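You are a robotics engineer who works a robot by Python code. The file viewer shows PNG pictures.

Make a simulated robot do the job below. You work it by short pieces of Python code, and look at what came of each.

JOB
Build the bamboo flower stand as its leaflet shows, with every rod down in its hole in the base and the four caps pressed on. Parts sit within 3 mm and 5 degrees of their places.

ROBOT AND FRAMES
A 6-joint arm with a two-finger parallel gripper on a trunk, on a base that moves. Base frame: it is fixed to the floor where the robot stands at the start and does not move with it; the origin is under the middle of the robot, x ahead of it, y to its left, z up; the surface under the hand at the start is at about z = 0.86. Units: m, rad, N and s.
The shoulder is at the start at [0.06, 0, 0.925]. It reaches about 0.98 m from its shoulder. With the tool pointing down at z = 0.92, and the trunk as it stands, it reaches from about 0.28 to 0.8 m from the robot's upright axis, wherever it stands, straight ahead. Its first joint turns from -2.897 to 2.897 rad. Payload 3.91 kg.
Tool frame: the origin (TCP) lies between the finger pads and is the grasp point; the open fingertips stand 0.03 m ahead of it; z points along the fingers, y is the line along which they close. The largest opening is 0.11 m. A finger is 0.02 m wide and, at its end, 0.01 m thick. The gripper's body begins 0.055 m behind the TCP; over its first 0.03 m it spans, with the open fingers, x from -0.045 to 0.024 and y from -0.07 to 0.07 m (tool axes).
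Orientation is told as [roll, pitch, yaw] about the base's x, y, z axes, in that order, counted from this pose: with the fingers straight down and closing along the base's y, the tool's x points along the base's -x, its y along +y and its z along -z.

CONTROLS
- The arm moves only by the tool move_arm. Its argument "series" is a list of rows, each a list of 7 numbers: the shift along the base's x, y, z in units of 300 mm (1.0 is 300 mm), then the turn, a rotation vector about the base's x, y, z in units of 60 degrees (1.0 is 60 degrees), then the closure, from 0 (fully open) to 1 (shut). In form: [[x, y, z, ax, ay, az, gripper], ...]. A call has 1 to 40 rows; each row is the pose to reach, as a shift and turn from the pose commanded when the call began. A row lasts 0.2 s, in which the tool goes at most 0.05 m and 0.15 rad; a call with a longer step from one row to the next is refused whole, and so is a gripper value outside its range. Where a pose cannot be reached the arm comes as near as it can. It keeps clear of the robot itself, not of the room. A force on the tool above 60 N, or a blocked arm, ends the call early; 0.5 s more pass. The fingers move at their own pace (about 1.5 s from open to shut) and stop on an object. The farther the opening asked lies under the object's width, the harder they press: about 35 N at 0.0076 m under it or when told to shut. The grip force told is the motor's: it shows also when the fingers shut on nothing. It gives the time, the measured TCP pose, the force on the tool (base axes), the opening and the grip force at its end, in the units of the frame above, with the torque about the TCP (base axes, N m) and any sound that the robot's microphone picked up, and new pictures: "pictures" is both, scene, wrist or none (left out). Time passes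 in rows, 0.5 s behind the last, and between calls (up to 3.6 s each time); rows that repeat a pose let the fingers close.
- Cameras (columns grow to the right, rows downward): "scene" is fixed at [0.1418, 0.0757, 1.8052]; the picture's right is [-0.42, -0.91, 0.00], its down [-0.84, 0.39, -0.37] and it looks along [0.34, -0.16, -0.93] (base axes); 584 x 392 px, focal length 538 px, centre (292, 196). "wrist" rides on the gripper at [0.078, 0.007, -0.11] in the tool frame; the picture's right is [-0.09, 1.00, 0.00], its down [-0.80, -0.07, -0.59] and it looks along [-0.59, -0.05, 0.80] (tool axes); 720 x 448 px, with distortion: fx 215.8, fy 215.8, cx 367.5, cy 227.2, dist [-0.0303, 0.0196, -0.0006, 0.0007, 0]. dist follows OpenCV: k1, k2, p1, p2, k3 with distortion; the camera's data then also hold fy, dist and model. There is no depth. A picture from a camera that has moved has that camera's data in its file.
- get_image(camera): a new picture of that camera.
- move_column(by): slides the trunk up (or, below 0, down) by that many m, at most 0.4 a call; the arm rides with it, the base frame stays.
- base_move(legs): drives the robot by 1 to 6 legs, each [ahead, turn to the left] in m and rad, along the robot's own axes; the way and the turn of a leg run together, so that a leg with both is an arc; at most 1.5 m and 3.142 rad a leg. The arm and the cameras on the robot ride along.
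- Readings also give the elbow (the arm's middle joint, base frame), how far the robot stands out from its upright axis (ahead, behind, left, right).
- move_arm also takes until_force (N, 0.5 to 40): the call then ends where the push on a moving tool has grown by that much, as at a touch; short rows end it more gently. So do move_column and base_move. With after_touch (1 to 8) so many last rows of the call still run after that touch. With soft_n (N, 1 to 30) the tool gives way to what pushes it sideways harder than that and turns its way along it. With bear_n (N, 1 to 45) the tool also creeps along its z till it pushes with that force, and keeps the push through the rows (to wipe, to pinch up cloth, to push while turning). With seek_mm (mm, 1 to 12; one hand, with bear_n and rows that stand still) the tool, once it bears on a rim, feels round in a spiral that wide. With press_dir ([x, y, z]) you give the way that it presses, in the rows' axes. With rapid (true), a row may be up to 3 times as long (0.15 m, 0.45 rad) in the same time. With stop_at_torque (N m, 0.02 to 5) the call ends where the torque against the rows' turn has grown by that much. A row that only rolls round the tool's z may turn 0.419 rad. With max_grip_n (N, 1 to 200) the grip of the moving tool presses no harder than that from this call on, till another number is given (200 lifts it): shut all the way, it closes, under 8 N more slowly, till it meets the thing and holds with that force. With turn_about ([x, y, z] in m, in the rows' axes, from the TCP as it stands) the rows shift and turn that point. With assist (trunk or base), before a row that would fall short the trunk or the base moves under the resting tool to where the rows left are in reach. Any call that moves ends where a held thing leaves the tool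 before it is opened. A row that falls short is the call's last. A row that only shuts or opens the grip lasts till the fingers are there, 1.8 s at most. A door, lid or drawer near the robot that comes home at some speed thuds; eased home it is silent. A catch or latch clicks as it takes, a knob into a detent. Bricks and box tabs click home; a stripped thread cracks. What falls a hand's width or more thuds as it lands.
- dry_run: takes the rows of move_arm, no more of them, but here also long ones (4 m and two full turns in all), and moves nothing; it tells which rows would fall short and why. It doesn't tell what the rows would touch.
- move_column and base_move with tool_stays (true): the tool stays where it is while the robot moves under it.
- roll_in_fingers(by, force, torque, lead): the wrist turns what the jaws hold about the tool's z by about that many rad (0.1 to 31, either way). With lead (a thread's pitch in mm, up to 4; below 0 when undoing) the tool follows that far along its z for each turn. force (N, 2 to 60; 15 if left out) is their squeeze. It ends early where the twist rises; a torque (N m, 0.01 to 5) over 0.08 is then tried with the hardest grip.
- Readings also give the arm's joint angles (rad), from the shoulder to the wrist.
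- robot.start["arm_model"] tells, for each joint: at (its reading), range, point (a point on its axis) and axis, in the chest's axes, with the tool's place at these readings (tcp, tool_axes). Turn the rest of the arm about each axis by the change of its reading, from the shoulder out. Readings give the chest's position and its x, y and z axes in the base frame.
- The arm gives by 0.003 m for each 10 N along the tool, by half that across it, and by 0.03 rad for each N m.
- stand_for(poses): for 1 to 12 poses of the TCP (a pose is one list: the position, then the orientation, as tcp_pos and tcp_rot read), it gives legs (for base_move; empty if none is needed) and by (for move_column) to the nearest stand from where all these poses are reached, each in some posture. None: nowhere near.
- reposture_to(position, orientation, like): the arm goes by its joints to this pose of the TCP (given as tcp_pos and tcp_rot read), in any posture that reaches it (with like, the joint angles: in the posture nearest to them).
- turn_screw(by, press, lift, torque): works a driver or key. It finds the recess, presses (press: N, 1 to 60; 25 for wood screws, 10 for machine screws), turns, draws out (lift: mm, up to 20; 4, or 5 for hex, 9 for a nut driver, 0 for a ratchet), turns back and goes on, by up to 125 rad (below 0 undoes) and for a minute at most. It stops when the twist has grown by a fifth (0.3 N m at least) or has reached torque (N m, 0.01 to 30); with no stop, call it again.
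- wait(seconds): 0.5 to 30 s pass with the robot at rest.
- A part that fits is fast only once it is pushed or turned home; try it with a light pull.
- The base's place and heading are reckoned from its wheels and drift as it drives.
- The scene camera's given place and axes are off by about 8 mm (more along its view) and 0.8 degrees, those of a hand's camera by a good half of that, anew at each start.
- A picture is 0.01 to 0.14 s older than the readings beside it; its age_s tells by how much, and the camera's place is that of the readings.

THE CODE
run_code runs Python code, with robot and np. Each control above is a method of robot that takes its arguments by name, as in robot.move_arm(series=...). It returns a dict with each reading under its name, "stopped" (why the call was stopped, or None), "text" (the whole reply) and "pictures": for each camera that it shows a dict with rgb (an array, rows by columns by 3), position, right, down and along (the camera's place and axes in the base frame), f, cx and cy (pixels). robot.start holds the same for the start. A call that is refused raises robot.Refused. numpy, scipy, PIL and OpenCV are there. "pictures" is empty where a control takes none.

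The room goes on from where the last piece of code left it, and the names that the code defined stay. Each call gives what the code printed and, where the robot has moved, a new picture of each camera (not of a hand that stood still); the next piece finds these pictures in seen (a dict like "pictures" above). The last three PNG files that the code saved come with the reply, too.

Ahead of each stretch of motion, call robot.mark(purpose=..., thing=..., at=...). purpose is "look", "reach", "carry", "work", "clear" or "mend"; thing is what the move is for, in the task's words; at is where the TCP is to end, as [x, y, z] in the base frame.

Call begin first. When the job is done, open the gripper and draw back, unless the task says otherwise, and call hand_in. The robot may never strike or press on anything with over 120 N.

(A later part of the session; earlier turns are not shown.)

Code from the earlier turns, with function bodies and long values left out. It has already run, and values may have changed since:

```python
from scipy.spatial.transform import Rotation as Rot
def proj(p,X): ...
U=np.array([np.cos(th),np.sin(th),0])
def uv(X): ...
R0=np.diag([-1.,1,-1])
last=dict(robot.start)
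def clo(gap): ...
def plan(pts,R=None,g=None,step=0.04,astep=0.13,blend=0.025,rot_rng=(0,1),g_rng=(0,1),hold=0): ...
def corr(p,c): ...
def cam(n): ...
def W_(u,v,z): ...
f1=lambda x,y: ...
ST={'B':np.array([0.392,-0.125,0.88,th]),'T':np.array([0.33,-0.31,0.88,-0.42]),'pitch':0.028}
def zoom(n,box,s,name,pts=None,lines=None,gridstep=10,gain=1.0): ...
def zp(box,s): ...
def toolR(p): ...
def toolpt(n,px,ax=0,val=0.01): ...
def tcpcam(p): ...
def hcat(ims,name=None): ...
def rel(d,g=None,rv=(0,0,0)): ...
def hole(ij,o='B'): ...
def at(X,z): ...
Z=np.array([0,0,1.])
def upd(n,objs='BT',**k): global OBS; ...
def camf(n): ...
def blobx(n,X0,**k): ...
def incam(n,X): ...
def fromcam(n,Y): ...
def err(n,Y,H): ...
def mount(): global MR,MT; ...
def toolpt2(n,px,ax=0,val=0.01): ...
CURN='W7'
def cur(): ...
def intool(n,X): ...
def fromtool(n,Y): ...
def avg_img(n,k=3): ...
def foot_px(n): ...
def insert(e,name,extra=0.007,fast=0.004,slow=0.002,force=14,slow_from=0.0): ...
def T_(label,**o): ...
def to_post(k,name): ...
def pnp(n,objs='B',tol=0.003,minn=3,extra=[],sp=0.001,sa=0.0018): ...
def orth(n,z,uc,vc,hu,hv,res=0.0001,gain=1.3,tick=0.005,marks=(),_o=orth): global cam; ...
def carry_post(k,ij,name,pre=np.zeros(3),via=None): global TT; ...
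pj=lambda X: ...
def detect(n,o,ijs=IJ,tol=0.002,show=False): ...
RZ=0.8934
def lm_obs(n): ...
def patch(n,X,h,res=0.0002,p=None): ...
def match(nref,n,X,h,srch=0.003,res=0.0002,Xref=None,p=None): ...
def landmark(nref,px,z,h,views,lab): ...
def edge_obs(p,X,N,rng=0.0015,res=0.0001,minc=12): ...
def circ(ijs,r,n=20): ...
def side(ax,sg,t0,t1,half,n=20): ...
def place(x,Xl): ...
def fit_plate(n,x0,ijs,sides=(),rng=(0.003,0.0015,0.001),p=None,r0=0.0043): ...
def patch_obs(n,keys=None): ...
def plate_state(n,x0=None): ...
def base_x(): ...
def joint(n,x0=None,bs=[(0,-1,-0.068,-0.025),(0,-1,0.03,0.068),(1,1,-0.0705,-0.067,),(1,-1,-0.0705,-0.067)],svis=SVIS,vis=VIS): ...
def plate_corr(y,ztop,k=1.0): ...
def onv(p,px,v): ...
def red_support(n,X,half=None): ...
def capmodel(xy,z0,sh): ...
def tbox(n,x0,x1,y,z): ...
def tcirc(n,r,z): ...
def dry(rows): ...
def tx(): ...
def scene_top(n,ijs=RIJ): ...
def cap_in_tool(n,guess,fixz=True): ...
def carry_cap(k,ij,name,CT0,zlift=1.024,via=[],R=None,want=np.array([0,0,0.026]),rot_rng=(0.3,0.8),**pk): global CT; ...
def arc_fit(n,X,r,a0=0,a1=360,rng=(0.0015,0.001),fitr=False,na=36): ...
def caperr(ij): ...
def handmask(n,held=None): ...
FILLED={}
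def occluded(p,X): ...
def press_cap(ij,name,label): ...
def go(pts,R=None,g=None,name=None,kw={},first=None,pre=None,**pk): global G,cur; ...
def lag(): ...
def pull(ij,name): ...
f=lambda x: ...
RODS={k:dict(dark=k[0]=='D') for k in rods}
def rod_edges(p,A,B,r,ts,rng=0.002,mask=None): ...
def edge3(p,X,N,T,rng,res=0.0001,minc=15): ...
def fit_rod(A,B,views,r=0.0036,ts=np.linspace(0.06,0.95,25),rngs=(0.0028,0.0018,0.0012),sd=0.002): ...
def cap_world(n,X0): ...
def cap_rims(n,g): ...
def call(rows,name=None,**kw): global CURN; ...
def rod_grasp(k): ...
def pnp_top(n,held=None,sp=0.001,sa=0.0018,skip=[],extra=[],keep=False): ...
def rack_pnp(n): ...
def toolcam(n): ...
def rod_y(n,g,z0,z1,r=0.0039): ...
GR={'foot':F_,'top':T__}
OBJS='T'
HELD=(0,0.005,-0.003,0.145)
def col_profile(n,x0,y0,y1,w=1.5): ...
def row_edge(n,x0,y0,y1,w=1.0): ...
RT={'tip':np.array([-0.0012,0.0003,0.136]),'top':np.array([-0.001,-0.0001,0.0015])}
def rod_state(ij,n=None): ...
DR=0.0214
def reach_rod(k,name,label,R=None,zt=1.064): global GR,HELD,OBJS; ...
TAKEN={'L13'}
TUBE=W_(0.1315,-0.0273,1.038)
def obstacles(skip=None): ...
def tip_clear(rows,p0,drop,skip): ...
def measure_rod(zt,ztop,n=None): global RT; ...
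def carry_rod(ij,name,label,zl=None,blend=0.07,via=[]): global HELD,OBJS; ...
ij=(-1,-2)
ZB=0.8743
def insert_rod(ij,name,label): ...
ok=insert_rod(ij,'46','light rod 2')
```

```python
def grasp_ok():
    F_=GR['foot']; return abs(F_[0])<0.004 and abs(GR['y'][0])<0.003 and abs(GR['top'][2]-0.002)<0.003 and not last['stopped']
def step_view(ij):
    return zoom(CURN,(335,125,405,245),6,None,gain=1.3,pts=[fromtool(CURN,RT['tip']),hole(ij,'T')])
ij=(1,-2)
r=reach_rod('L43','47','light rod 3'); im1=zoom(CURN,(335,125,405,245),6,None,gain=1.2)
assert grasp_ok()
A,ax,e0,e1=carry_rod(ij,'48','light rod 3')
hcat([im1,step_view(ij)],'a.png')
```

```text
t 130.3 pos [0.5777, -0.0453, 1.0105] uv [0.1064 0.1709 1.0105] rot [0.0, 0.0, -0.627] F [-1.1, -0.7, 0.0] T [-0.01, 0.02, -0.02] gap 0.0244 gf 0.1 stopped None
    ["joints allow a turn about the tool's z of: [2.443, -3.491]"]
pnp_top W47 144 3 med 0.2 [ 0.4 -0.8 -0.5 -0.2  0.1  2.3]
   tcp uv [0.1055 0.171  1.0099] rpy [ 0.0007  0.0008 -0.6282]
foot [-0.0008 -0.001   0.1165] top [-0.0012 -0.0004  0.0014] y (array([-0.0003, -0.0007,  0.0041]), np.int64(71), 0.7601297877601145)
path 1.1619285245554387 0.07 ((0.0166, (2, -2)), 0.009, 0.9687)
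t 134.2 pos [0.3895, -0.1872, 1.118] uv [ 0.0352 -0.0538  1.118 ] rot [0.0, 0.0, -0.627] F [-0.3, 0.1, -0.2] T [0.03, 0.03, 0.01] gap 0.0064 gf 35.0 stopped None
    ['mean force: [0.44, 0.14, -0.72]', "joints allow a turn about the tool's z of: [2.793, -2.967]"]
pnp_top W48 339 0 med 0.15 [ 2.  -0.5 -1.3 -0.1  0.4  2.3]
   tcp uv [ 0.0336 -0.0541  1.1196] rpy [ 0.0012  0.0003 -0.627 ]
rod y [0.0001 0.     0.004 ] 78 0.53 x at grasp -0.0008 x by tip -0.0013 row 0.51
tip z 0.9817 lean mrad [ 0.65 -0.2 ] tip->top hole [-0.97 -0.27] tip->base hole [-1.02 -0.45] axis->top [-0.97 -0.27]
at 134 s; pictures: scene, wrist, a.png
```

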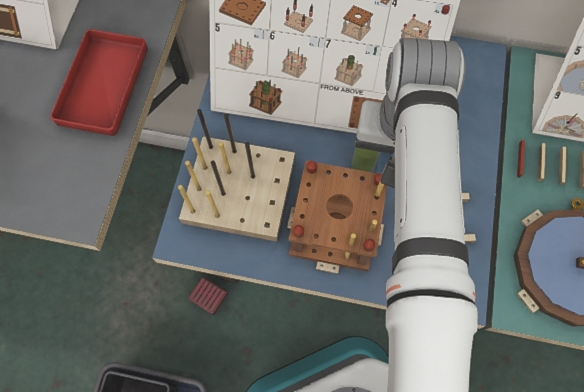

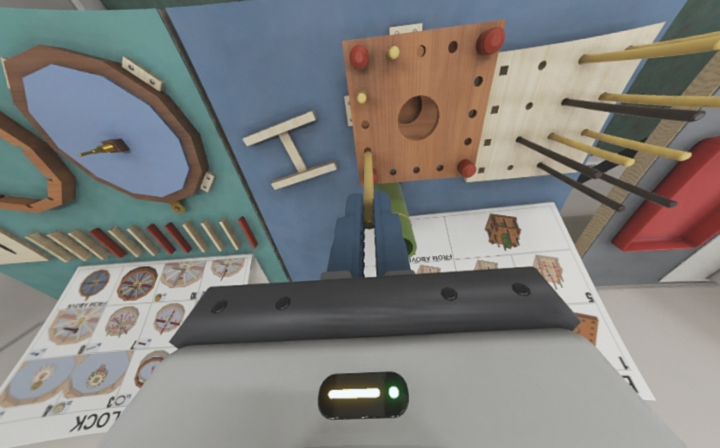

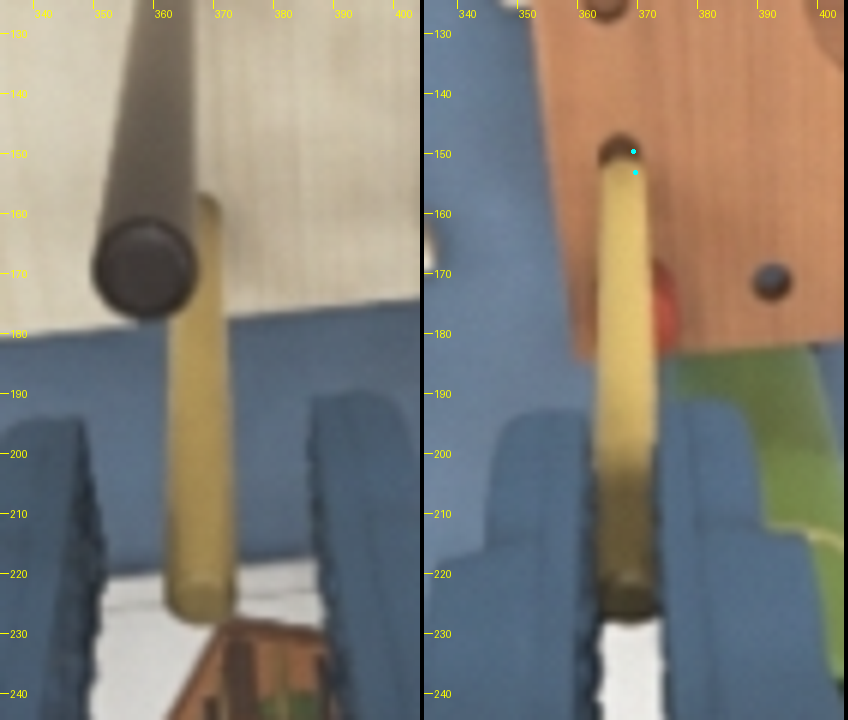

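```python
_zoom=zoom
def zoom(n,*a_,**k):
    global cam
    c=cam; p=camf(n); cam=lambda m:p
    try: return _zoom(n,*a_,**k)
    finally: cam=c
ok=insert_rod(ij,'49','light rod 3'); print(ok)
```

```text
tip z 0.9817 lean mrad [ 0.65 -0.2 ] tip->top hole [-0.97 -0.27] tip->base hole [-1.02 -0.45] axis->top [-0.97 -0.27]
t 140.4 pos [0.3875, -0.1855, 1.0127] uv [ 0.0325 -0.0536  1.0127] rot [0.0, 0.0, -0.627] F [-0.6, 0.0, 0.8] T [-0.01, 0.03, -0.01] gap 0.0064 gf 34.2 stopped stopped in row 28: the force on the tool changed by as much as was asked; the commanded pose now lies on the row's line, as far along as the tool got
    ["joints allow a turn about the tool's z of: [2.793, -2.967]", "stopped in row 28: the force on the tool changed by as much as was asked; the commanded pose now lies on the row's line, as far along as the tool got"]
pnp_top W49 262 0 med 0.19 [-0.1  0.  -1.3 -1.   1.2  1.5]
   tcp uv [ 0.0325 -0.0546  1.012 ] rpy [ 0.0012  0.0007 -0.6276]
tip z 0.8741 lean mrad [ 0.97 -0.29] tip->top hole [0.13 0.2 ] tip->base hole [0.09 0.01] axis->top [0.04 0.22]
DEPTH in base 0.0076 top 1.0106
True
at 140 s; pictures: scene, wrist
```

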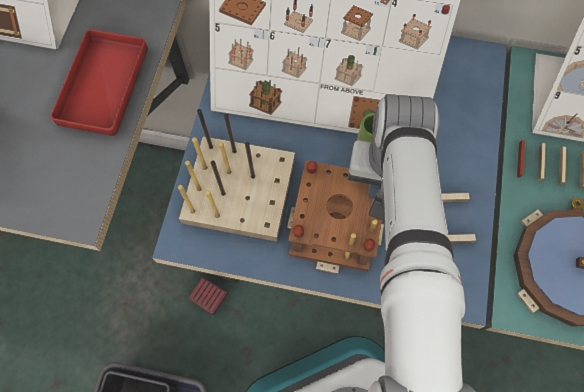

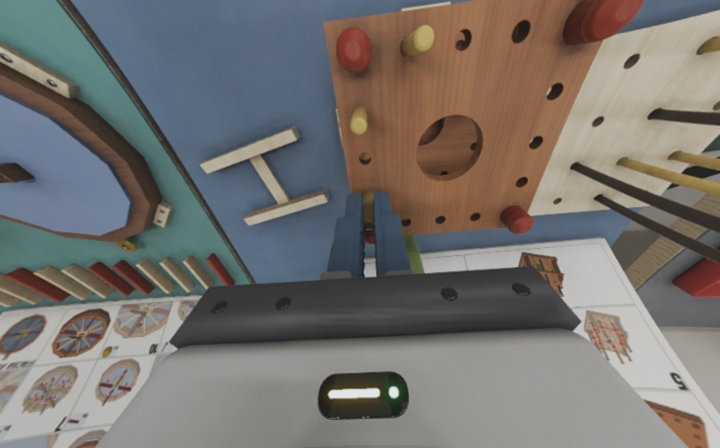

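```python
def fetch(k,ij,n,label):
    r=reach_rod(k,str(n),label); im1=zoom(CURN,(335,125,405,245),6,None,gain=1.2)
    if not grasp_ok(): im1.save('a.png'); raise Exception('grasp check')
    out=carry_rod(ij,str(n+1),label)
    hcat([im1,step_view(ij)],'a.png'); return out
ij=(-2,1); A,ax,e0,e1=fetch('L12',ij,50,'light rod 4')
```

```text
t 143.9 pos [0.4978, 0.0701, 1.0106] uv [-0.0256  0.2187  1.0106] rot [-0.004, -0.001, -0.628] F [-0.1, 0.2, 0.4] T [0.03, 0.0, 0.03] gap 0.0245 gf 0.1 stopped None
    ["joints allow a turn about the tool's z of: [2.094, -3.665]"]
pnp_top W50 231 3 med 0.17 [-0.  -1.2  0.4  0.1 -1.1  2.2]
   tcp uv [-0.0257  0.2168  1.0111] rpy [-0.0034 -0.0026 -0.629 ]
foot [-0.      0.0002  0.1177] top [-0.0003 -0.0001  0.0026] y (array([-0.0001, -0.    ,  0.004 ]), np.int64(72), 0.5774476085115583)
path 1.1630567273217083 0.07 ((0.0155, (-2, 2)), 0.009, 0.9612)
t 147.3 pos [0.37, -0.0644, 1.1208] uv [-0.0519  0.035   1.1208] rot [-0.004, -0.003, -0.62] F [0.1, -0.4, -0.6] T [0.0, 0.0, 0.01] gap 0.0063 gf 34.4 stopped None
    ['mean force: [0.27, -0.25, -0.63]', "joints allow a turn about the tool's z of: [2.443, -3.316]"]
pnp_top W51 129 0 med 0.12 [-1.  -1.6 -0.4  0.5 -0.3 -0.3]
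   tcp uv [-0.0531  0.033   1.1203] rpy [-0.0031 -0.0019 -0.6197]
rod y [0.     0.0003 0.004 ] 79 0.64 x at grasp -0.0 x by tip -0.0004 row 0.35
tip z 0.9813 lean mrad [-2.04  0.7 ] tip->top hole [-0.24  0.2 ] tip->base hole [-0.2   0.09] axis->top [-0.27  0.21]
at 147 s; pictures: scene, wrist, a.png
```

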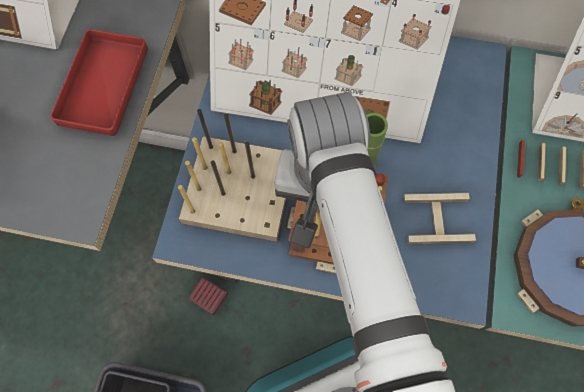

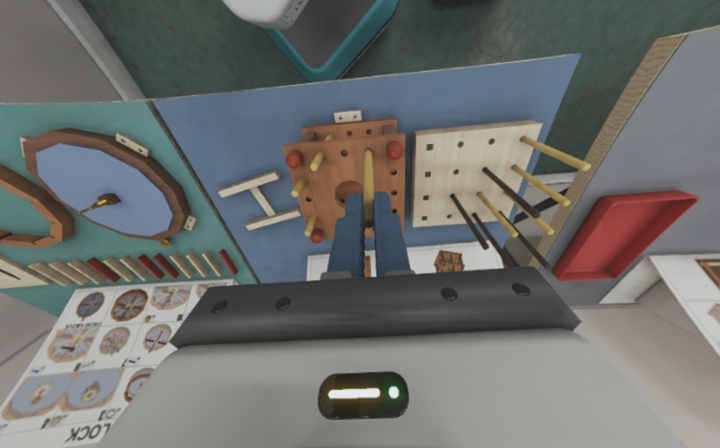

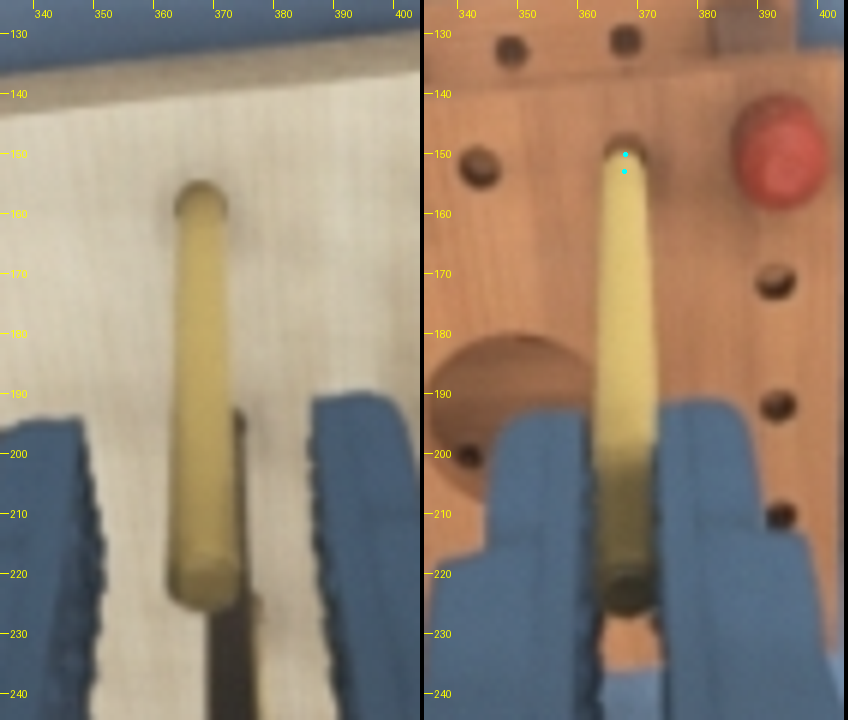

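```python
ok=insert_rod(ij,'52','light rod 4'); print(ok)
if ok:
    ij=(2,-1); A,ax,e0,e1=fetch('L11',ij,53,'light rod 5')
```

```text
tip z 0.9813 lean mrad [-2.04  0.7 ] tip->top hole [-0.24  0.2 ] tip->base hole [-0.2   0.09] axis->top [-0.27  0.21]
t 153.6 pos [0.3688, -0.0655, 1.0116] uv [-0.0522  0.0334  1.0116] rot [-0.004, -0.003, -0.62] F [0.4, 0.2, 1.5] T [-0.02, 0.01, 0.02] gap 0.0063 gf 35.7 stopped stopped in row 29: the force on the tool changed by as much as was asked; the commanded pose now lies on the row's line, as far along as the tool got
    ["joints allow a turn about the tool's z of: [2.443, -3.316]", "stopped in row 29: the force on the tool changed by as much as was asked; the commanded pose now lies on the row's line, as far along as the tool got"]
pnp_top W52 64 0 med 0.1 [ 0.   0.4 -0.8  1.2  0.7  0.4]
   tcp uv [-0.0537  0.0333  1.013 ] rpy [-0.0018 -0.0018 -0.6198]
tip z 0.8739 lean mrad [-1.94 -0.62] tip->top hole [ 0.35 -0.28] tip->base hole [ 0.39 -0.38] axis->top [ 0.53 -0.22]
DEPTH in base 0.0078 top 1.0104
True
t 157.1 pos [0.5244, 0.1059, 1.011] uv [-0.0247  0.2633  1.011 ] rot [0.0, -0.003, -0.621] F [0.1, -0.3, -0.3] T [0.02, -0.04, -0.01] gap 0.0231 gf 0.0 stopped None
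    ["joints allow a turn about the tool's z of: [2.094, -3.84]"]
pnp_top W53 216 3 med 0.13 [ 0.2 -1.3 -1.  -1.3 -0.9  1.6]
   tcp uv [-0.0261  0.2625  1.0111] rpy [ 0.0006 -0.0029 -0.6212]
foot [-0.0003  0.      0.1177] top [-0.0007  0.0001  0.0026] y (array([ 0.0007, -0.0002,  0.0041]), np.int64(77), 0.7355074650181347)
path 1.1631057299457548 0.07 ((0.0159, (2, -2)), 0.009, 0.9755)
t 161.4 pos [0.4297, -0.1803, 1.1179] uv [ 0.0639 -0.0249  1.1179] rot [0.0, -0.001, -0.621] F [0.3, -0.5, -0.2] T [0.01, 0.0, 0.05] gap 0.0066 gf 35.1 stopped None
    ['mean force: [0.21, -0.24, 0.0]', "joints allow a turn about the tool's z of: [2.793, -3.142]"]
pnp_top W54 255 0 med 0.14 [-0.3 -0.9 -0.7  0.2 -0.1  2.4]
   tcp uv [ 0.063  -0.0258  1.1185] rpy [ 0.0032 -0.0025 -0.6202]
rod y [0.    0.    0.004] 78 0.67 x at grasp -0.0003 x by tip -0.0006 row 0.27
tip z 0.9794 lean mrad [-1.82 -3.27] tip->top hole [-1.06 -0.08] tip->base hole [-1.07 -0.3 ] axis->top [-1.08 -0.12]
at 161 s; pictures: scene, wrist, a.png
```

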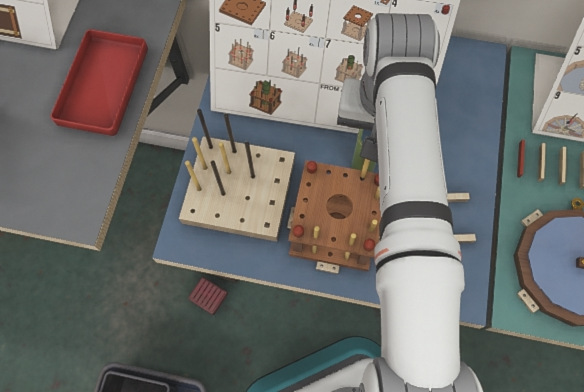

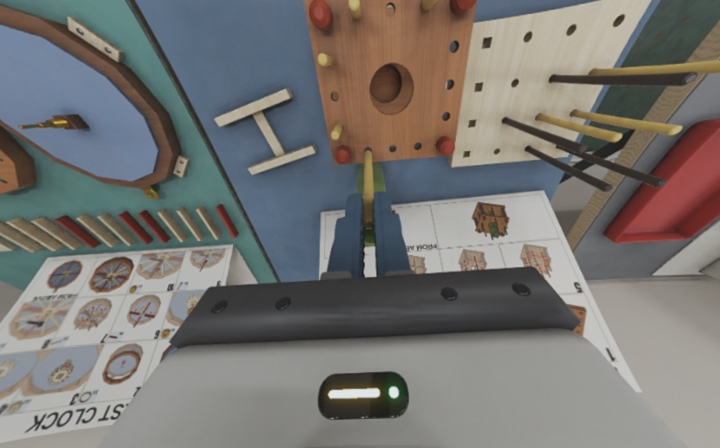

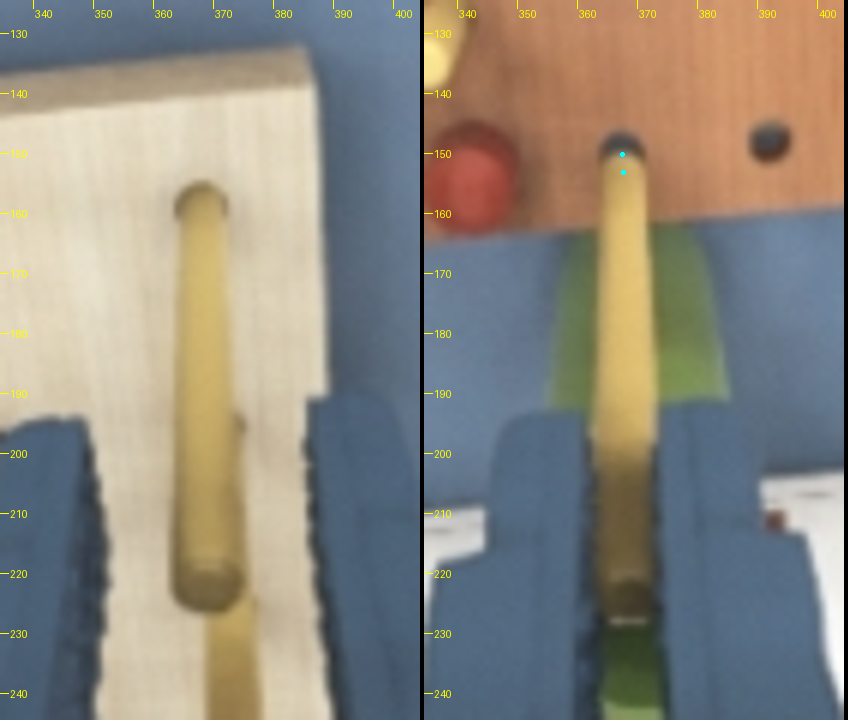

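```python
ok=insert_rod(ij,'55','light rod 5'); print(ok)
if ok:
    ij=(2,1); A,ax,e0,e1=fetch('L21',ij,56,'light rod 6')
```

```text
tip z 0.9794 lean mrad [-1.82 -3.27] tip->top hole [-1.06 -0.08] tip->base hole [-1.07 -0.3 ] axis->top [-1.08 -0.12]
t 167.7 pos [0.428, -0.18, 1.012] uv [ 0.0624 -0.0256  1.012 ] rot [0.0, -0.003, -0.621] F [-0.4, -0.2, 1.2] T [-0.04, 0.0, -0.01] gap 0.0066 gf 34.9 stopped stopped in row 28: the force on the tool changed by as much as was asked; the commanded pose now lies on the row's line, as far along as the tool got
    ["joints allow a turn about the tool's z of: [2.793, -3.142]", "stopped in row 28: the force on the tool changed by as much as was asked; the commanded pose now lies on the row's line, as far along as the tool got"]
pnp_top W55 227 0 med 0.17 [-1.1  0.6 -0.1 -0.8  2.7  1.1]
   tcp uv [ 0.0624 -0.0253  1.0116] rpy [ 0.003  -0.0038 -0.6193]
tip z 0.8725 lean mrad [-3.11 -3.  ] tip->top hole [-0.61 -0.56] tip->base hole [-0.63 -0.77] axis->top [-0.32 -0.27]
DEPTH in base 0.0092 top 1.009
True
t 171.2 pos [0.5597, 0.0818, 1.0087] uv [0.0181 0.2641 1.0087] rot [-0.003, -0.003, -0.625] F [-0.4, -0.1, -0.4] T [0.01, 0.0, 0.01] gap 0.0245 gf 0.1 stopped None
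    ["joints allow a turn about the tool's z of: [2.094, -3.665]"]
pnp_top W56 148 3 med 0.15 [ 0.4 -0.6 -0.2  0.4 -0.4  3.4]
   tcp uv [0.0179 0.2629 1.0106] rpy [ 0.0008 -0.0039 -0.624 ]
foot [-0.0001 -0.0008  0.1172] top [-0.0009  0.      0.0021] y (array([ 0.0003, -0.0002,  0.004 ]), np.int64(77), 0.6949755816126875)
path 1.182558099219882 0.045 ((0.0117, 'D22'), 0.009, 0.981)
t 175.2 pos [0.4626, -0.1333, 1.1194] uv [0.0635 0.0325 1.1194] rot [-0.001, -0.005, -0.621] F [-0.2, 0.0, -0.4] T [0.0, 0.02, 0.0] gap 0.0065 gf 35.5 stopped None
    ['mean force: [-0.11, -0.05, -0.9]', "joints allow a turn about the tool's z of: [2.618, -3.316]"]
pnp_top W57 234 0 med 0.14 [ 0.   0.2 -0.2 -0.1 -0.4  0.7]
   tcp uv [0.0631 0.0322 1.1199] rpy [ 0.0002 -0.0048 -0.6218]
rod y [ 0.     -0.      0.0041] 79 0.55 x at grasp -0.0001 x by tip 0.0001 row -0.16
tip z 0.9813 lean mrad [-1.4   0.24] tip->top hole [-0.6   0.37] tip->base hole [-0.56  0.16] axis->top [-0.62  0.38]
at 175 s; pictures: scene, wrist, a.png
```

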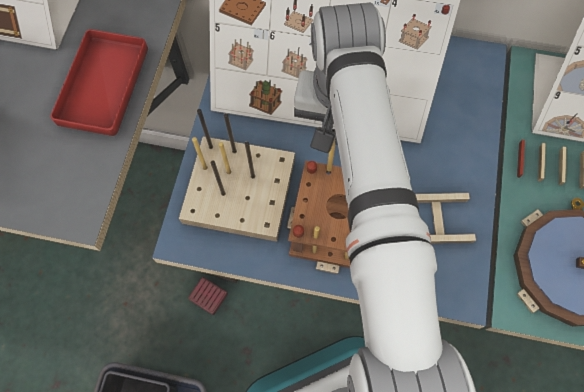

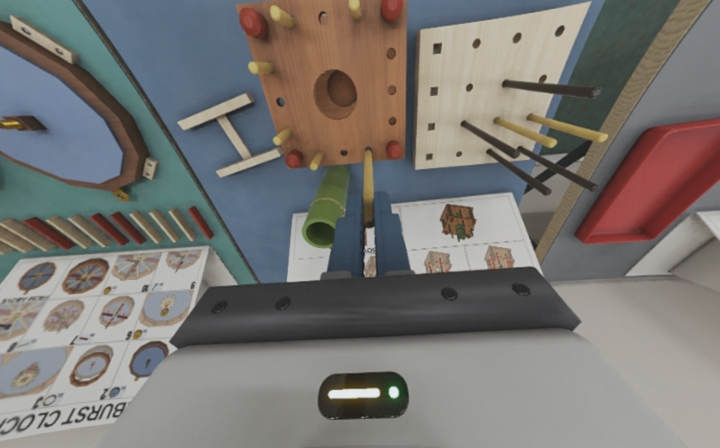

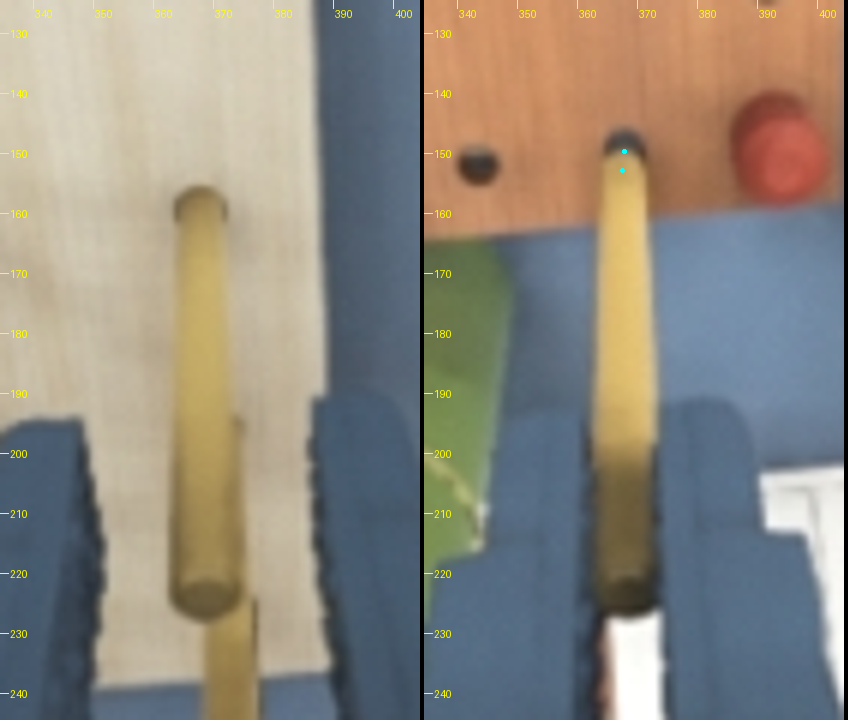

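```python
ok=insert_rod(ij,'58','light rod 6'); print(ok)
if ok:
    ij=(1,2); A,ax,e0,e1=fetch('L32',ij,59,'light rod 7')
```

```text
tip z 0.9813 lean mrad [-1.4   0.24] tip->top hole [-0.6   0.37] tip->base hole [-0.56  0.16] axis->top [-0.62  0.38]
t 181.6 pos [0.4634, -0.1324, 1.0119] uv [0.0636 0.0337 1.0119] rot [0.0, -0.007, -0.621] F [-0.1, 0.4, 0.5] T [-0.01, -0.02, 0.0] gap 0.0065 gf 35.3 stopped stopped in row 29: the force on the tool changed by as much as was asked; the commanded pose now lies on the row's line, as far along as the tool got
    ["joints allow a turn about the tool's z of: [2.618, -3.316]", "stopped in row 29: the force on the tool changed by as much as was asked; the commanded pose now lies on the row's line, as far along as the tool got"]
pnp_top W58 205 0 med 0.16 [ 0.6  0.5 -0.5 -0.1 -0.2  0.7]
   tcp uv [0.0626 0.0328 1.0119] rpy [ 0.0002 -0.0058 -0.6229]
tip z 0.8734 lean mrad [-2.47  0.34] tip->top hole [-0.24 -0.25] tip->base hole [-0.2  -0.46] axis->top [-0.01 -0.28]
DEPTH in base 0.0083 top 1.0099
True
t 184.4 pos [0.5692, 0.0191, 1.0098] uv [0.0621 0.2185 1.0098] rot [-0.001, -0.004, -0.623] F [-0.5, -0.5, 0.2] T [0.0, 0.01, -0.01] gap 0.0247 gf 0.1 stopped None
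    ["joints allow a turn about the tool's z of: [2.269, -3.665]"]
pnp_top W59 126 3 med 0.17 [ 1.2 -1.4 -0.7 -0.1 -1.2  0.7]
   tcp uv [0.0617 0.2179 1.0099] rpy [-0.0028 -0.0024 -0.625 ]
foot [-0.0006 -0.0011  0.1165] top [-0.0008 -0.0014  0.0014] y (array([-0.0009, -0.0011,  0.004 ]), np.int64(62), 0.6365928218281325)
path 1.1819009236987514 0.045 ((0.012, 'D33'), 0.009, 0.981)
t 188.2 pos [0.4545, -0.0927, 1.1195] uv [0.0334 0.0609 1.1195] rot [-0.001, -0.004, -0.623] F [-0.2, -0.2, 0.1] T [-0.01, 0.0, 0.02] gap 0.0063 gf 35.4 stopped None
    ['mean force: [0.13, -0.19, 0.11]', "joints allow a turn about the tool's z of: [2.618, -3.316]"]
pnp_top W60 248 0 med 0.13 [ 0.3  1.8 -1.1  3.7  0.5  1.9]
   tcp uv [0.0337 0.0598 1.1201] rpy [-0.0004 -0.0021 -0.6233]
rod y [0.     0.0002 0.0041] 78 0.74 x at grasp -0.0006 x by tip -0.0005 row -0.14
tip z 0.9822 lean mrad [-0.92 -1.22] tip->top hole [-0.29  1.78] tip->base hole [-0.22  1.59] axis->top [-0.3   1.76]
at 188 s; pictures: scene, wrist, a.png
```

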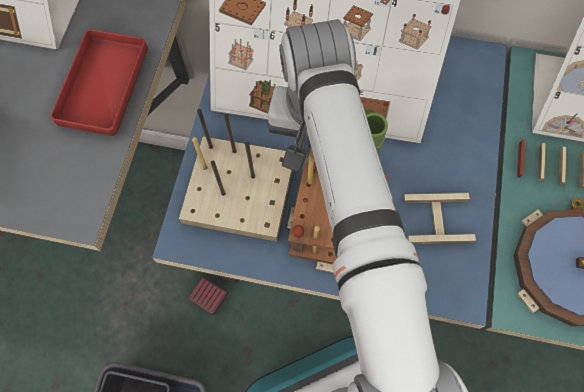

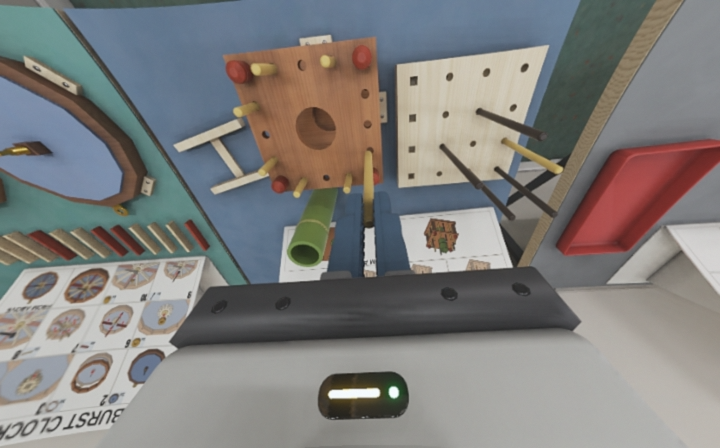

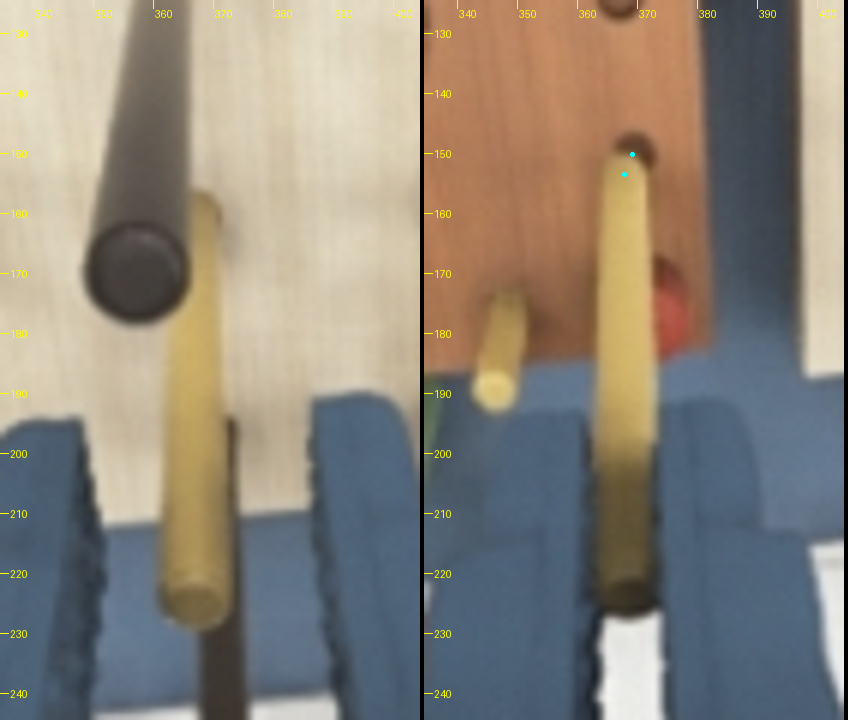

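```python
ok=insert_rod(ij,'61','light rod 7'); print(ok)
if ok:
    ij=(-1,2); A,ax,e0,e1=fetch('L31',ij,62,'light rod 8')
```

```text
tip z 0.9822 lean mrad [-0.92 -1.22] tip->top hole [-0.29  1.78] tip->base hole [-0.22  1.59] axis->top [-0.3   1.76]
t 194.6 pos [0.4553, -0.0902, 1.0118] uv [0.0326 0.0634 1.0118] rot [-0.001, -0.006, -0.623] F [0.7, 0.1, 2.5] T [0.01, -0.03, -0.03] gap 0.0063 gf 35.6 stopped stopped in row 29: the force on the tool changed by as much as was asked; the commanded pose now lies on the row's line, as far along as the tool got
    ["joints allow a turn about the tool's z of: [2.618, -3.316]", "stopped in row 29: the force on the tool changed by as much as was asked; the commanded pose now lies on the row's line, as far along as the tool got"]
pnp_top W61 216 0 med 0.23 [ 1.1 -0.1  1.   3.7 -0.2  5. ]
   tcp uv [0.0332 0.0619 1.0122] rpy [ 0.0009 -0.0019 -0.6261]
tip z 0.8743 lean mrad [-0.78 -2.54] tip->top hole [ 0.24 -0.53] tip->base hole [ 0.31 -0.71] axis->top [ 0.32 -0.29]
DEPTH in base 0.0074 top 1.0108
True
t 197.5 pos [0.5936, 0.0558, 1.0106] uv [0.0608 0.2625 1.0106] rot [0.001, -0.006, -0.625] F [0.0, 0.8, -0.5] T [-0.02, -0.01, -0.02] gap 0.0243 gf 0.1 stopped None
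    ["joints allow a turn about the tool's z of: [2.269, -3.665]"]
pnp_top W62 41 2 med 0.12 [ 0.2  0.1 -0.7  0.5 -1.9  0.2]
   tcp uv [0.0611 0.2633 1.0103] rpy [ 0.0001 -0.0028 -0.6258]
foot [-0.0011 -0.0011  0.1169] top [-0.0016 -0.0006  0.0018] y (array([-0.0002, -0.0004,  0.0039]), np.int64(69), 0.3867417190201167)
path 1.1622690721123121 0.07 ((0.0127, 'D22'), 0.009, 0.9751)
t 201.3 pos [0.4079, -0.0583, 1.1186] uv [-0.0245  0.0619  1.1186] rot [0.001, -0.006, -0.625] F [0.9, -1.1, -0.6] T [0.03, 0.0, 0.01] gap 0.0064 gf 34.5 stopped None
    ['mean force: [0.38, 0.36, -0.34]', "joints allow a turn about the tool's z of: [2.443, -3.316]"]
pnp_top W63 130 0 med 0.11 [ 0.5  0.1 -0.5  1.1  0.  -0.7]
   tcp uv [-0.0232  0.0607  1.119 ] rpy [ 0.0012 -0.0031 -0.6261]
rod y [-0.      0.      0.0041] 77 0.68 x at grasp -0.0011 x by tip -0.0005 row -0.54
tip z 0.9807 lean mrad [ 0.1  -1.35] tip->top hole [-1.63  1.09] tip->base hole [-1.56  0.96] axis->top [-1.63  1.08]
at 201 s; pictures: scene, wrist, a.png
```

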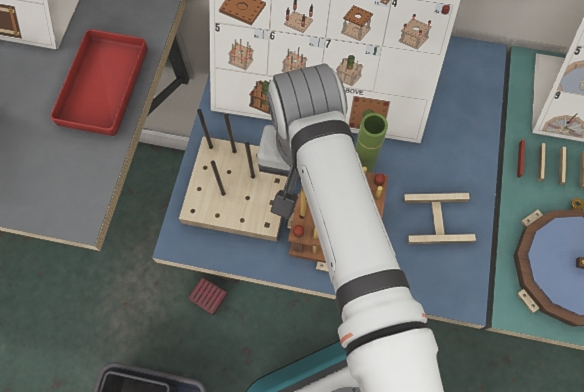

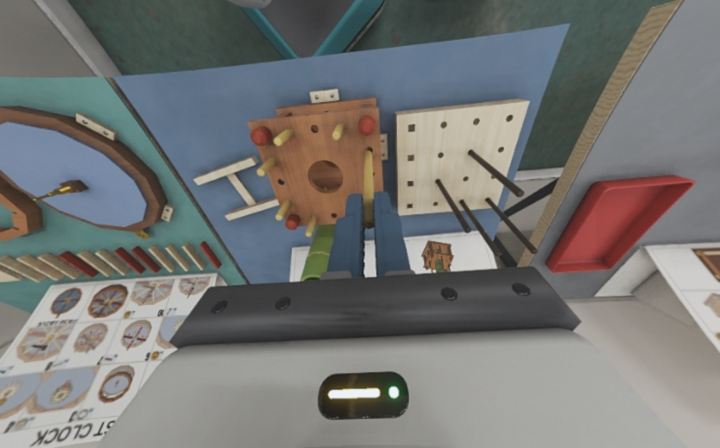

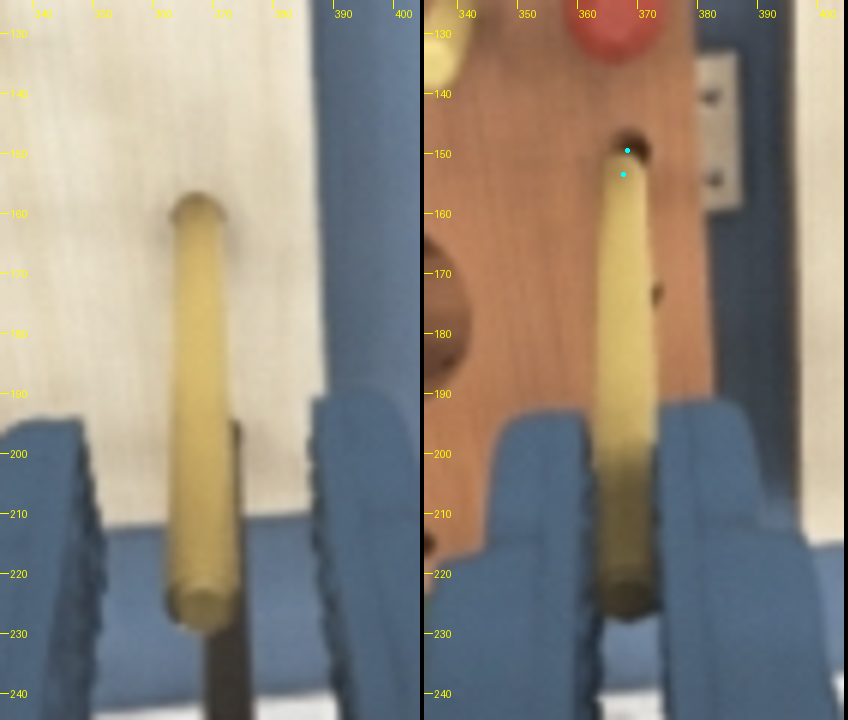

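```python
ok=insert_rod(ij,'64','light rod 8'); print(ok)
_reach=reach_rod
def reach_rod(k,name,label,R=None,zt=1.066): return _reach(k,name,label,R,max(zt,cur()[0][2]+0.042))
if ok:
    ij=(0,-2); A,ax,e0,e1=fetch('D33',ij,65,'dark rod 1')
```

```text
tip z 0.9807 lean mrad [ 0.1  -1.35] tip->top hole [-1.63  1.09] tip->base hole [-1.56  0.96] axis->top [-1.63  1.08]
t 207.4 pos [0.4082, -0.0579, 1.0117] uv [-0.0245  0.0624  1.0117] rot [0.001, -0.006, -0.625] F [0.6, -0.1, 1.8] T [-0.03, -0.02, 0.0] gap 0.0064 gf 35.2 stopped stopped in row 28: the force on the tool changed by as much as was asked; the commanded pose now lies on the row's line, as far along as the tool got
    ["joints allow a turn about the tool's z of: [2.443, -3.316]", "stopped in row 28: the force on the tool changed by as much as was asked; the commanded pose now lies on the row's line, as far along as the tool got"]
pnp_top W64 103 0 med 0.14 [ 0.4  0.5  0.6  1.4  1.2 -0. ]
   tcp uv [-0.0246  0.0623  1.0122] rpy [ 0.0005 -0.0038 -0.6253]
tip z 0.8739 lean mrad [-0.6  -0.59] tip->top hole [-0.28 -0.42] tip->base hole [-0.21 -0.55] axis->top [-0.22 -0.37]
DEPTH in base 0.0078 top 1.0104
True
t 209.8 pos [0.5417, -0.0195, 1.0304] uv [0.0621 0.1711 1.0304] rot [0.0, 0.0, -0.624] F [0.2, 0.2, -0.3] T [0.0, 0.0, -0.01] gap 0.024 gf 0.2 stopped None
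    ["joints allow a turn about the tool's z of: [2.269, -3.491]"]
pnp_top W65 154 3 med 0.19 [ 0.1  0.2 -0.2 -0.8  2.2  2.4]
   tcp uv [0.0615 0.1698 1.0307] rpy [ 0.0011  0.0005 -0.6258]
foot [-0.0011  0.0004  0.1373] top [-0.0009  0.0005  0.002 ] y (array([0.0008, 0.0006, 0.0037]), np.int64(79), 0.31539656415822614)
path 1.1827193962812454 0.07 ((0.012, (1, 2)), 0.009, 0.9785)
t 213.7 pos [0.3629, -0.1674, 1.1378] uv [ 0.002  -0.053   1.1378] rot [0.0, 0.0, -0.624] F [0.3, 0.3, 0.0] T [-0.01, 0.01, 0.01] gap 0.0062 gf 34.5 stopped None
    ['mean force: [-0.07, -0.33, -0.8]', "joints allow a turn about the tool's z of: [2.793, -3.142]"]
pnp_top W66 171 0 med 0.14 [-0.7  0.2 -1.  -0.4  0.1  1.5]
   tcp uv [ 0.0033 -0.0537  1.1387] rpy [ 0.0019  0.0001 -0.6263]
rod y [-0.     -0.0001  0.0037] 80 0.52 x at grasp -0.0011 x by tip -0.0016 row 0.44
tip z 0.9799 lean mrad [-1.35 -1.16] tip->top hole [-0.   -0.55] tip->base hole [-0.04 -0.71] axis->top [-0.02 -0.56]
at 214 s; pictures: scene, wrist, a.png
```

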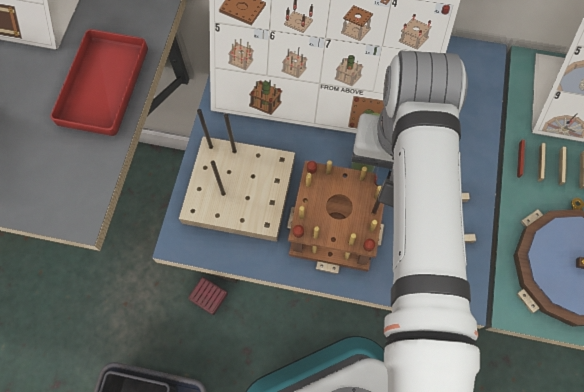

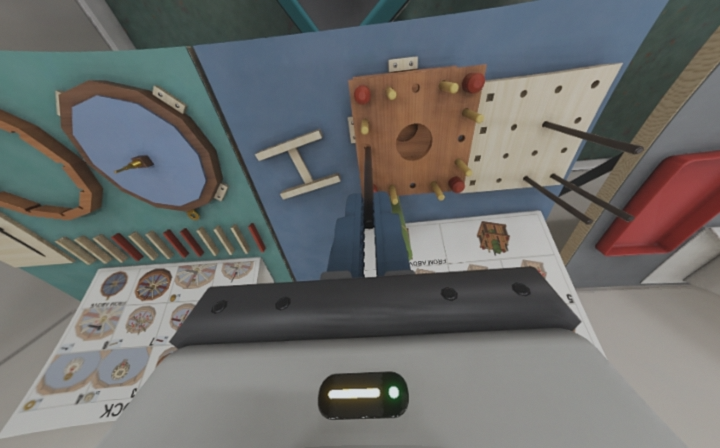

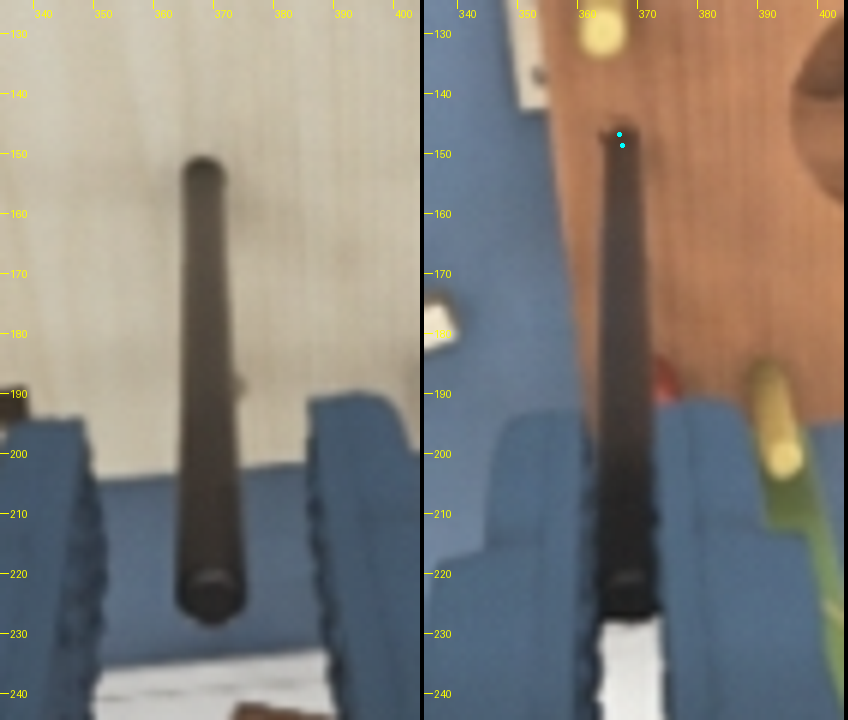

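```python
ok=insert_rod(ij,'67','dark rod 1'); print(ok)
if ok:
    ij=(-2,0); A,ax,e0,e1=fetch('D22',ij,68,'dark rod 2')
```

```text
tip z 0.9799 lean mrad [-1.35 -1.16] tip->top hole [-0.   -0.55] tip->base hole [-0.04 -0.71] axis->top [-0.02 -0.56]
t 219.9 pos [0.3639, -0.1684, 1.033] uv [ 0.0034 -0.0533  1.033 ] rot [0.0, 0.0, -0.624] F [0.5, -1.1, 1.4] T [0.02, 0.06, 0.02] gap 0.0062 gf 35.6 stopped stopped in row 29: the force on the tool changed by as much as was asked; the commanded pose now lies on the row's line, as far along as the tool got
    ["joints allow a turn about the tool's z of: [2.793, -3.142]", "stopped in row 29: the force on the tool changed by as much as was asked; the commanded pose now lies on the row's line, as far along as the tool got"]
pnp_top W67 155 0 med 0.18 [-0.5 -0.5 -0.2  0.6 -4.   4.6]
   tcp uv [ 0.0035 -0.0543  1.032 ] rpy [ 0.0016 -0.0003 -0.6306]
tip z 0.8733 lean mrad [-1.74 -0.82] tip->top hole [-0.26  0.07] tip->base hole [-0.3  -0.09] axis->top [-0.09  0.14]
DEPTH in base 0.0084 top 1.03
True
t 223.1 pos [0.5329, 0.0453, 1.0281] uv [0.0174 0.2188 1.0281] rot [0.002, -0.007, -0.627] F [-0.8, -1.0, -0.1] T [-0.01, -0.03, 0.01] gap 0.0245 gf 0.0 stopped None
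    ["joints allow a turn about the tool's z of: [2.269, -3.665]"]
pnp_top W68 98 4 med 0.16 [ 0.6 -0.3 -1.8  0.6 -0.6  2.5]
   tcp uv [0.0175 0.2176 1.0304] rpy [ 0.0023 -0.0055 -0.6272]
foot [-0.0003 -0.0015  0.137 ] top [-0.0013 -0.0007  0.0017] y (array([-0.0009, -0.0012,  0.0038]), np.int64(78), 0.3618849529759194)
path 1.182410422667102 0.07 ((0.0103, (-2, 1)), 0.009, 0.9623)
t 226.9 pos [0.3508, -0.0883, 1.1383] uv [-0.0537  0.0044  1.1383] rot [0.002, -0.007, -0.627] F [-0.5, 0.1, -0.6] T [0.02, 0.02, 0.02] gap 0.0066 gf 35.0 stopped None
    ['mean force: [0.37, 0.18, -0.26]', "joints allow a turn about the tool's z of: [2.618, -3.316]"]
pnp_top W69 68 0 med 0.13 [ 1.4  0.8 -0.5 -0.2  0.3  0.7]
   tcp uv [-0.053   0.0038  1.1388] rpy [ 0.0017 -0.0063 -0.6261]
rod y [ 0.0001 -0.0001  0.0036] 80 0.64 x at grasp -0.0003 x by tip 0.002 row -1.97
tip z 0.9804 lean mrad [-3.16 -0.11] tip->top hole [-1.27  0.23] tip->base hole [-1.25  0.12] axis->top [-1.31  0.22]
at 227 s; pictures: scene, wrist, a.png
```

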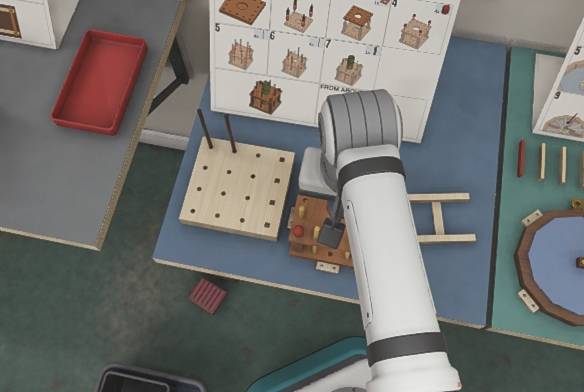

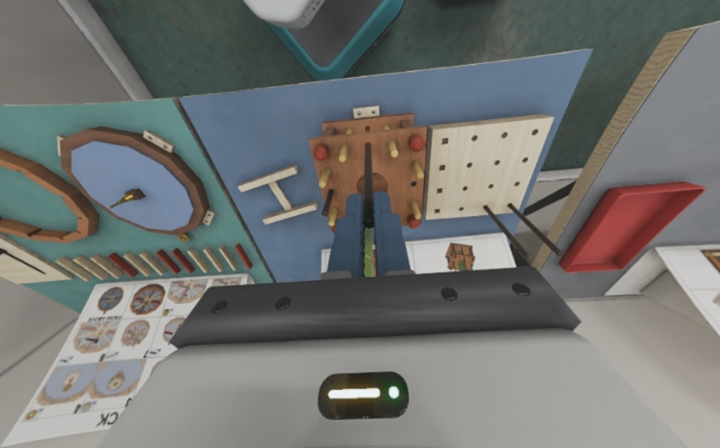

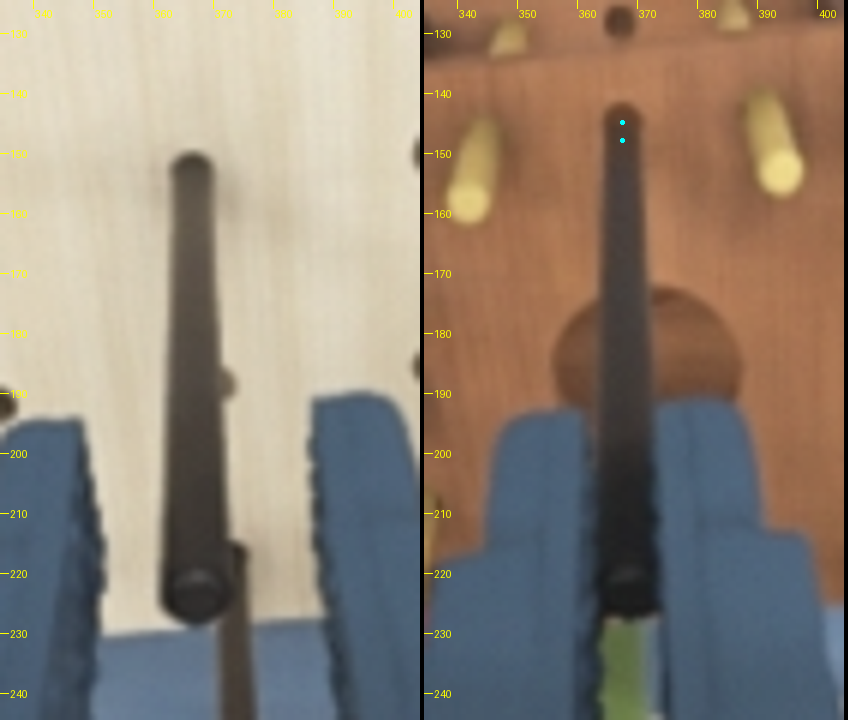

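```python
ok=insert_rod(ij,'70','dark rod 2'); print(ok)
_mr=measure_rod
def measure_rod(zt,ztop,n=None):
    _mr(zt,ztop,n)
    if RODS[GR['k']]['dark']: RT['tip'][0]=GR['foot'][0]-0.0001; RT['top'][0]=GR['top'][0]
if ok:
    ij=(2,0); A,ax,e0,e1=fetch('D42',ij,71,'dark rod 3')
```

```text
tip z 0.9804 lean mrad [-3.16 -0.11] tip->top hole [-1.27  0.23] tip->base hole [-1.25  0.12] axis->top [-1.31  0.22]
t 233.0 pos [0.3511, -0.0879, 1.0328] uv [-0.0537  0.0049  1.0328] rot [0.002, -0.007, -0.627] F [0.9, -0.2, 1.6] T [-0.03, -0.07, 0.0] gap 0.0066 gf 35.1 stopped stopped in row 28: the force on the tool changed by as much as was asked; the commanded pose now lies on the row's line, as far along as the tool got
    ["joints allow a turn about the tool's z of: [2.618, -3.316]", "stopped in row 28: the force on the tool changed by as much as was asked; the commanded pose now lies on the row's line, as far along as the tool got"]
pnp_top W70 43 0 med 0.15 [-0.6 -0.3  0.   0.  -0.3  6.5]
   tcp uv [-0.0547  0.0033  1.0329] rpy [ 0.0074 -0.0051 -0.6298]
tip z 0.8745 lean mrad [-2.1  -5.83] tip->top hole [ 0.56 -0.24] tip->base hole [ 0.58 -0.34] axis->top [0.76 0.3 ]
DEPTH in base 0.0072 top 1.0312
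True
t 236.3 pos [0.6045, -0.0077, 1.0303] uv [0.1064 0.2171 1.0303] rot [0.0, -0.005, -0.629] F [0.1, -0.2, 0.4] T [-0.02, 0.0, -0.03] gap 0.0238 gf 0.1 stopped None
    ["joints allow a turn about the tool's z of: [2.269, -3.491]"]
pnp_top W71 67 3 med 0.21 [ 1.8  1.8  0.6  5.4 -6.7  4.4]
   tcp uv [0.1074 0.217  1.0298] rpy [-0.003   0.0003 -0.633 ]
foot [ 0.0012 -0.0006  0.1364] top [ 0.001  -0.0007  0.0011] y (array([ 0.0002, -0.0001,  0.0036]), np.int64(80), 0.7213757152674436)
path 1.181849288121055 0.07 ((0.0106, (2, 1)), 0.009, 0.9626)
t 240.0 pos [0.4462, -0.1563, 1.1382] uv [0.0635 0.0043 1.1382] rot [0.001, -0.006, -0.626] F [0.6, -0.1, 0.0] T [-0.01, -0.01, -0.01] gap 0.0064 gf 34.3 stopped None
    ['mean force: [0.02, -0.04, -0.08]', "joints allow a turn about the tool's z of: [2.618, -3.142]"]
pnp_top W72 128 0 med 0.13 [-0.6  0.5 -1.  -1.  -0.3  6.5]
   tcp uv [0.064  0.0027 1.1391] rpy [ 0.0034 -0.0047 -0.6316]
rod y [-0.     -0.0001  0.0035] 78 0.49 x at grasp 0.0012 x by tip 0.001 row 0.2
tip z 0.9812 lean mrad [-3.94 -2.17] tip->top hole [-0.69  0.45] tip->base hole [-0.68  0.24] axis->top [-0.75  0.42]
at 240 s; pictures: scene, wrist, a.png
```

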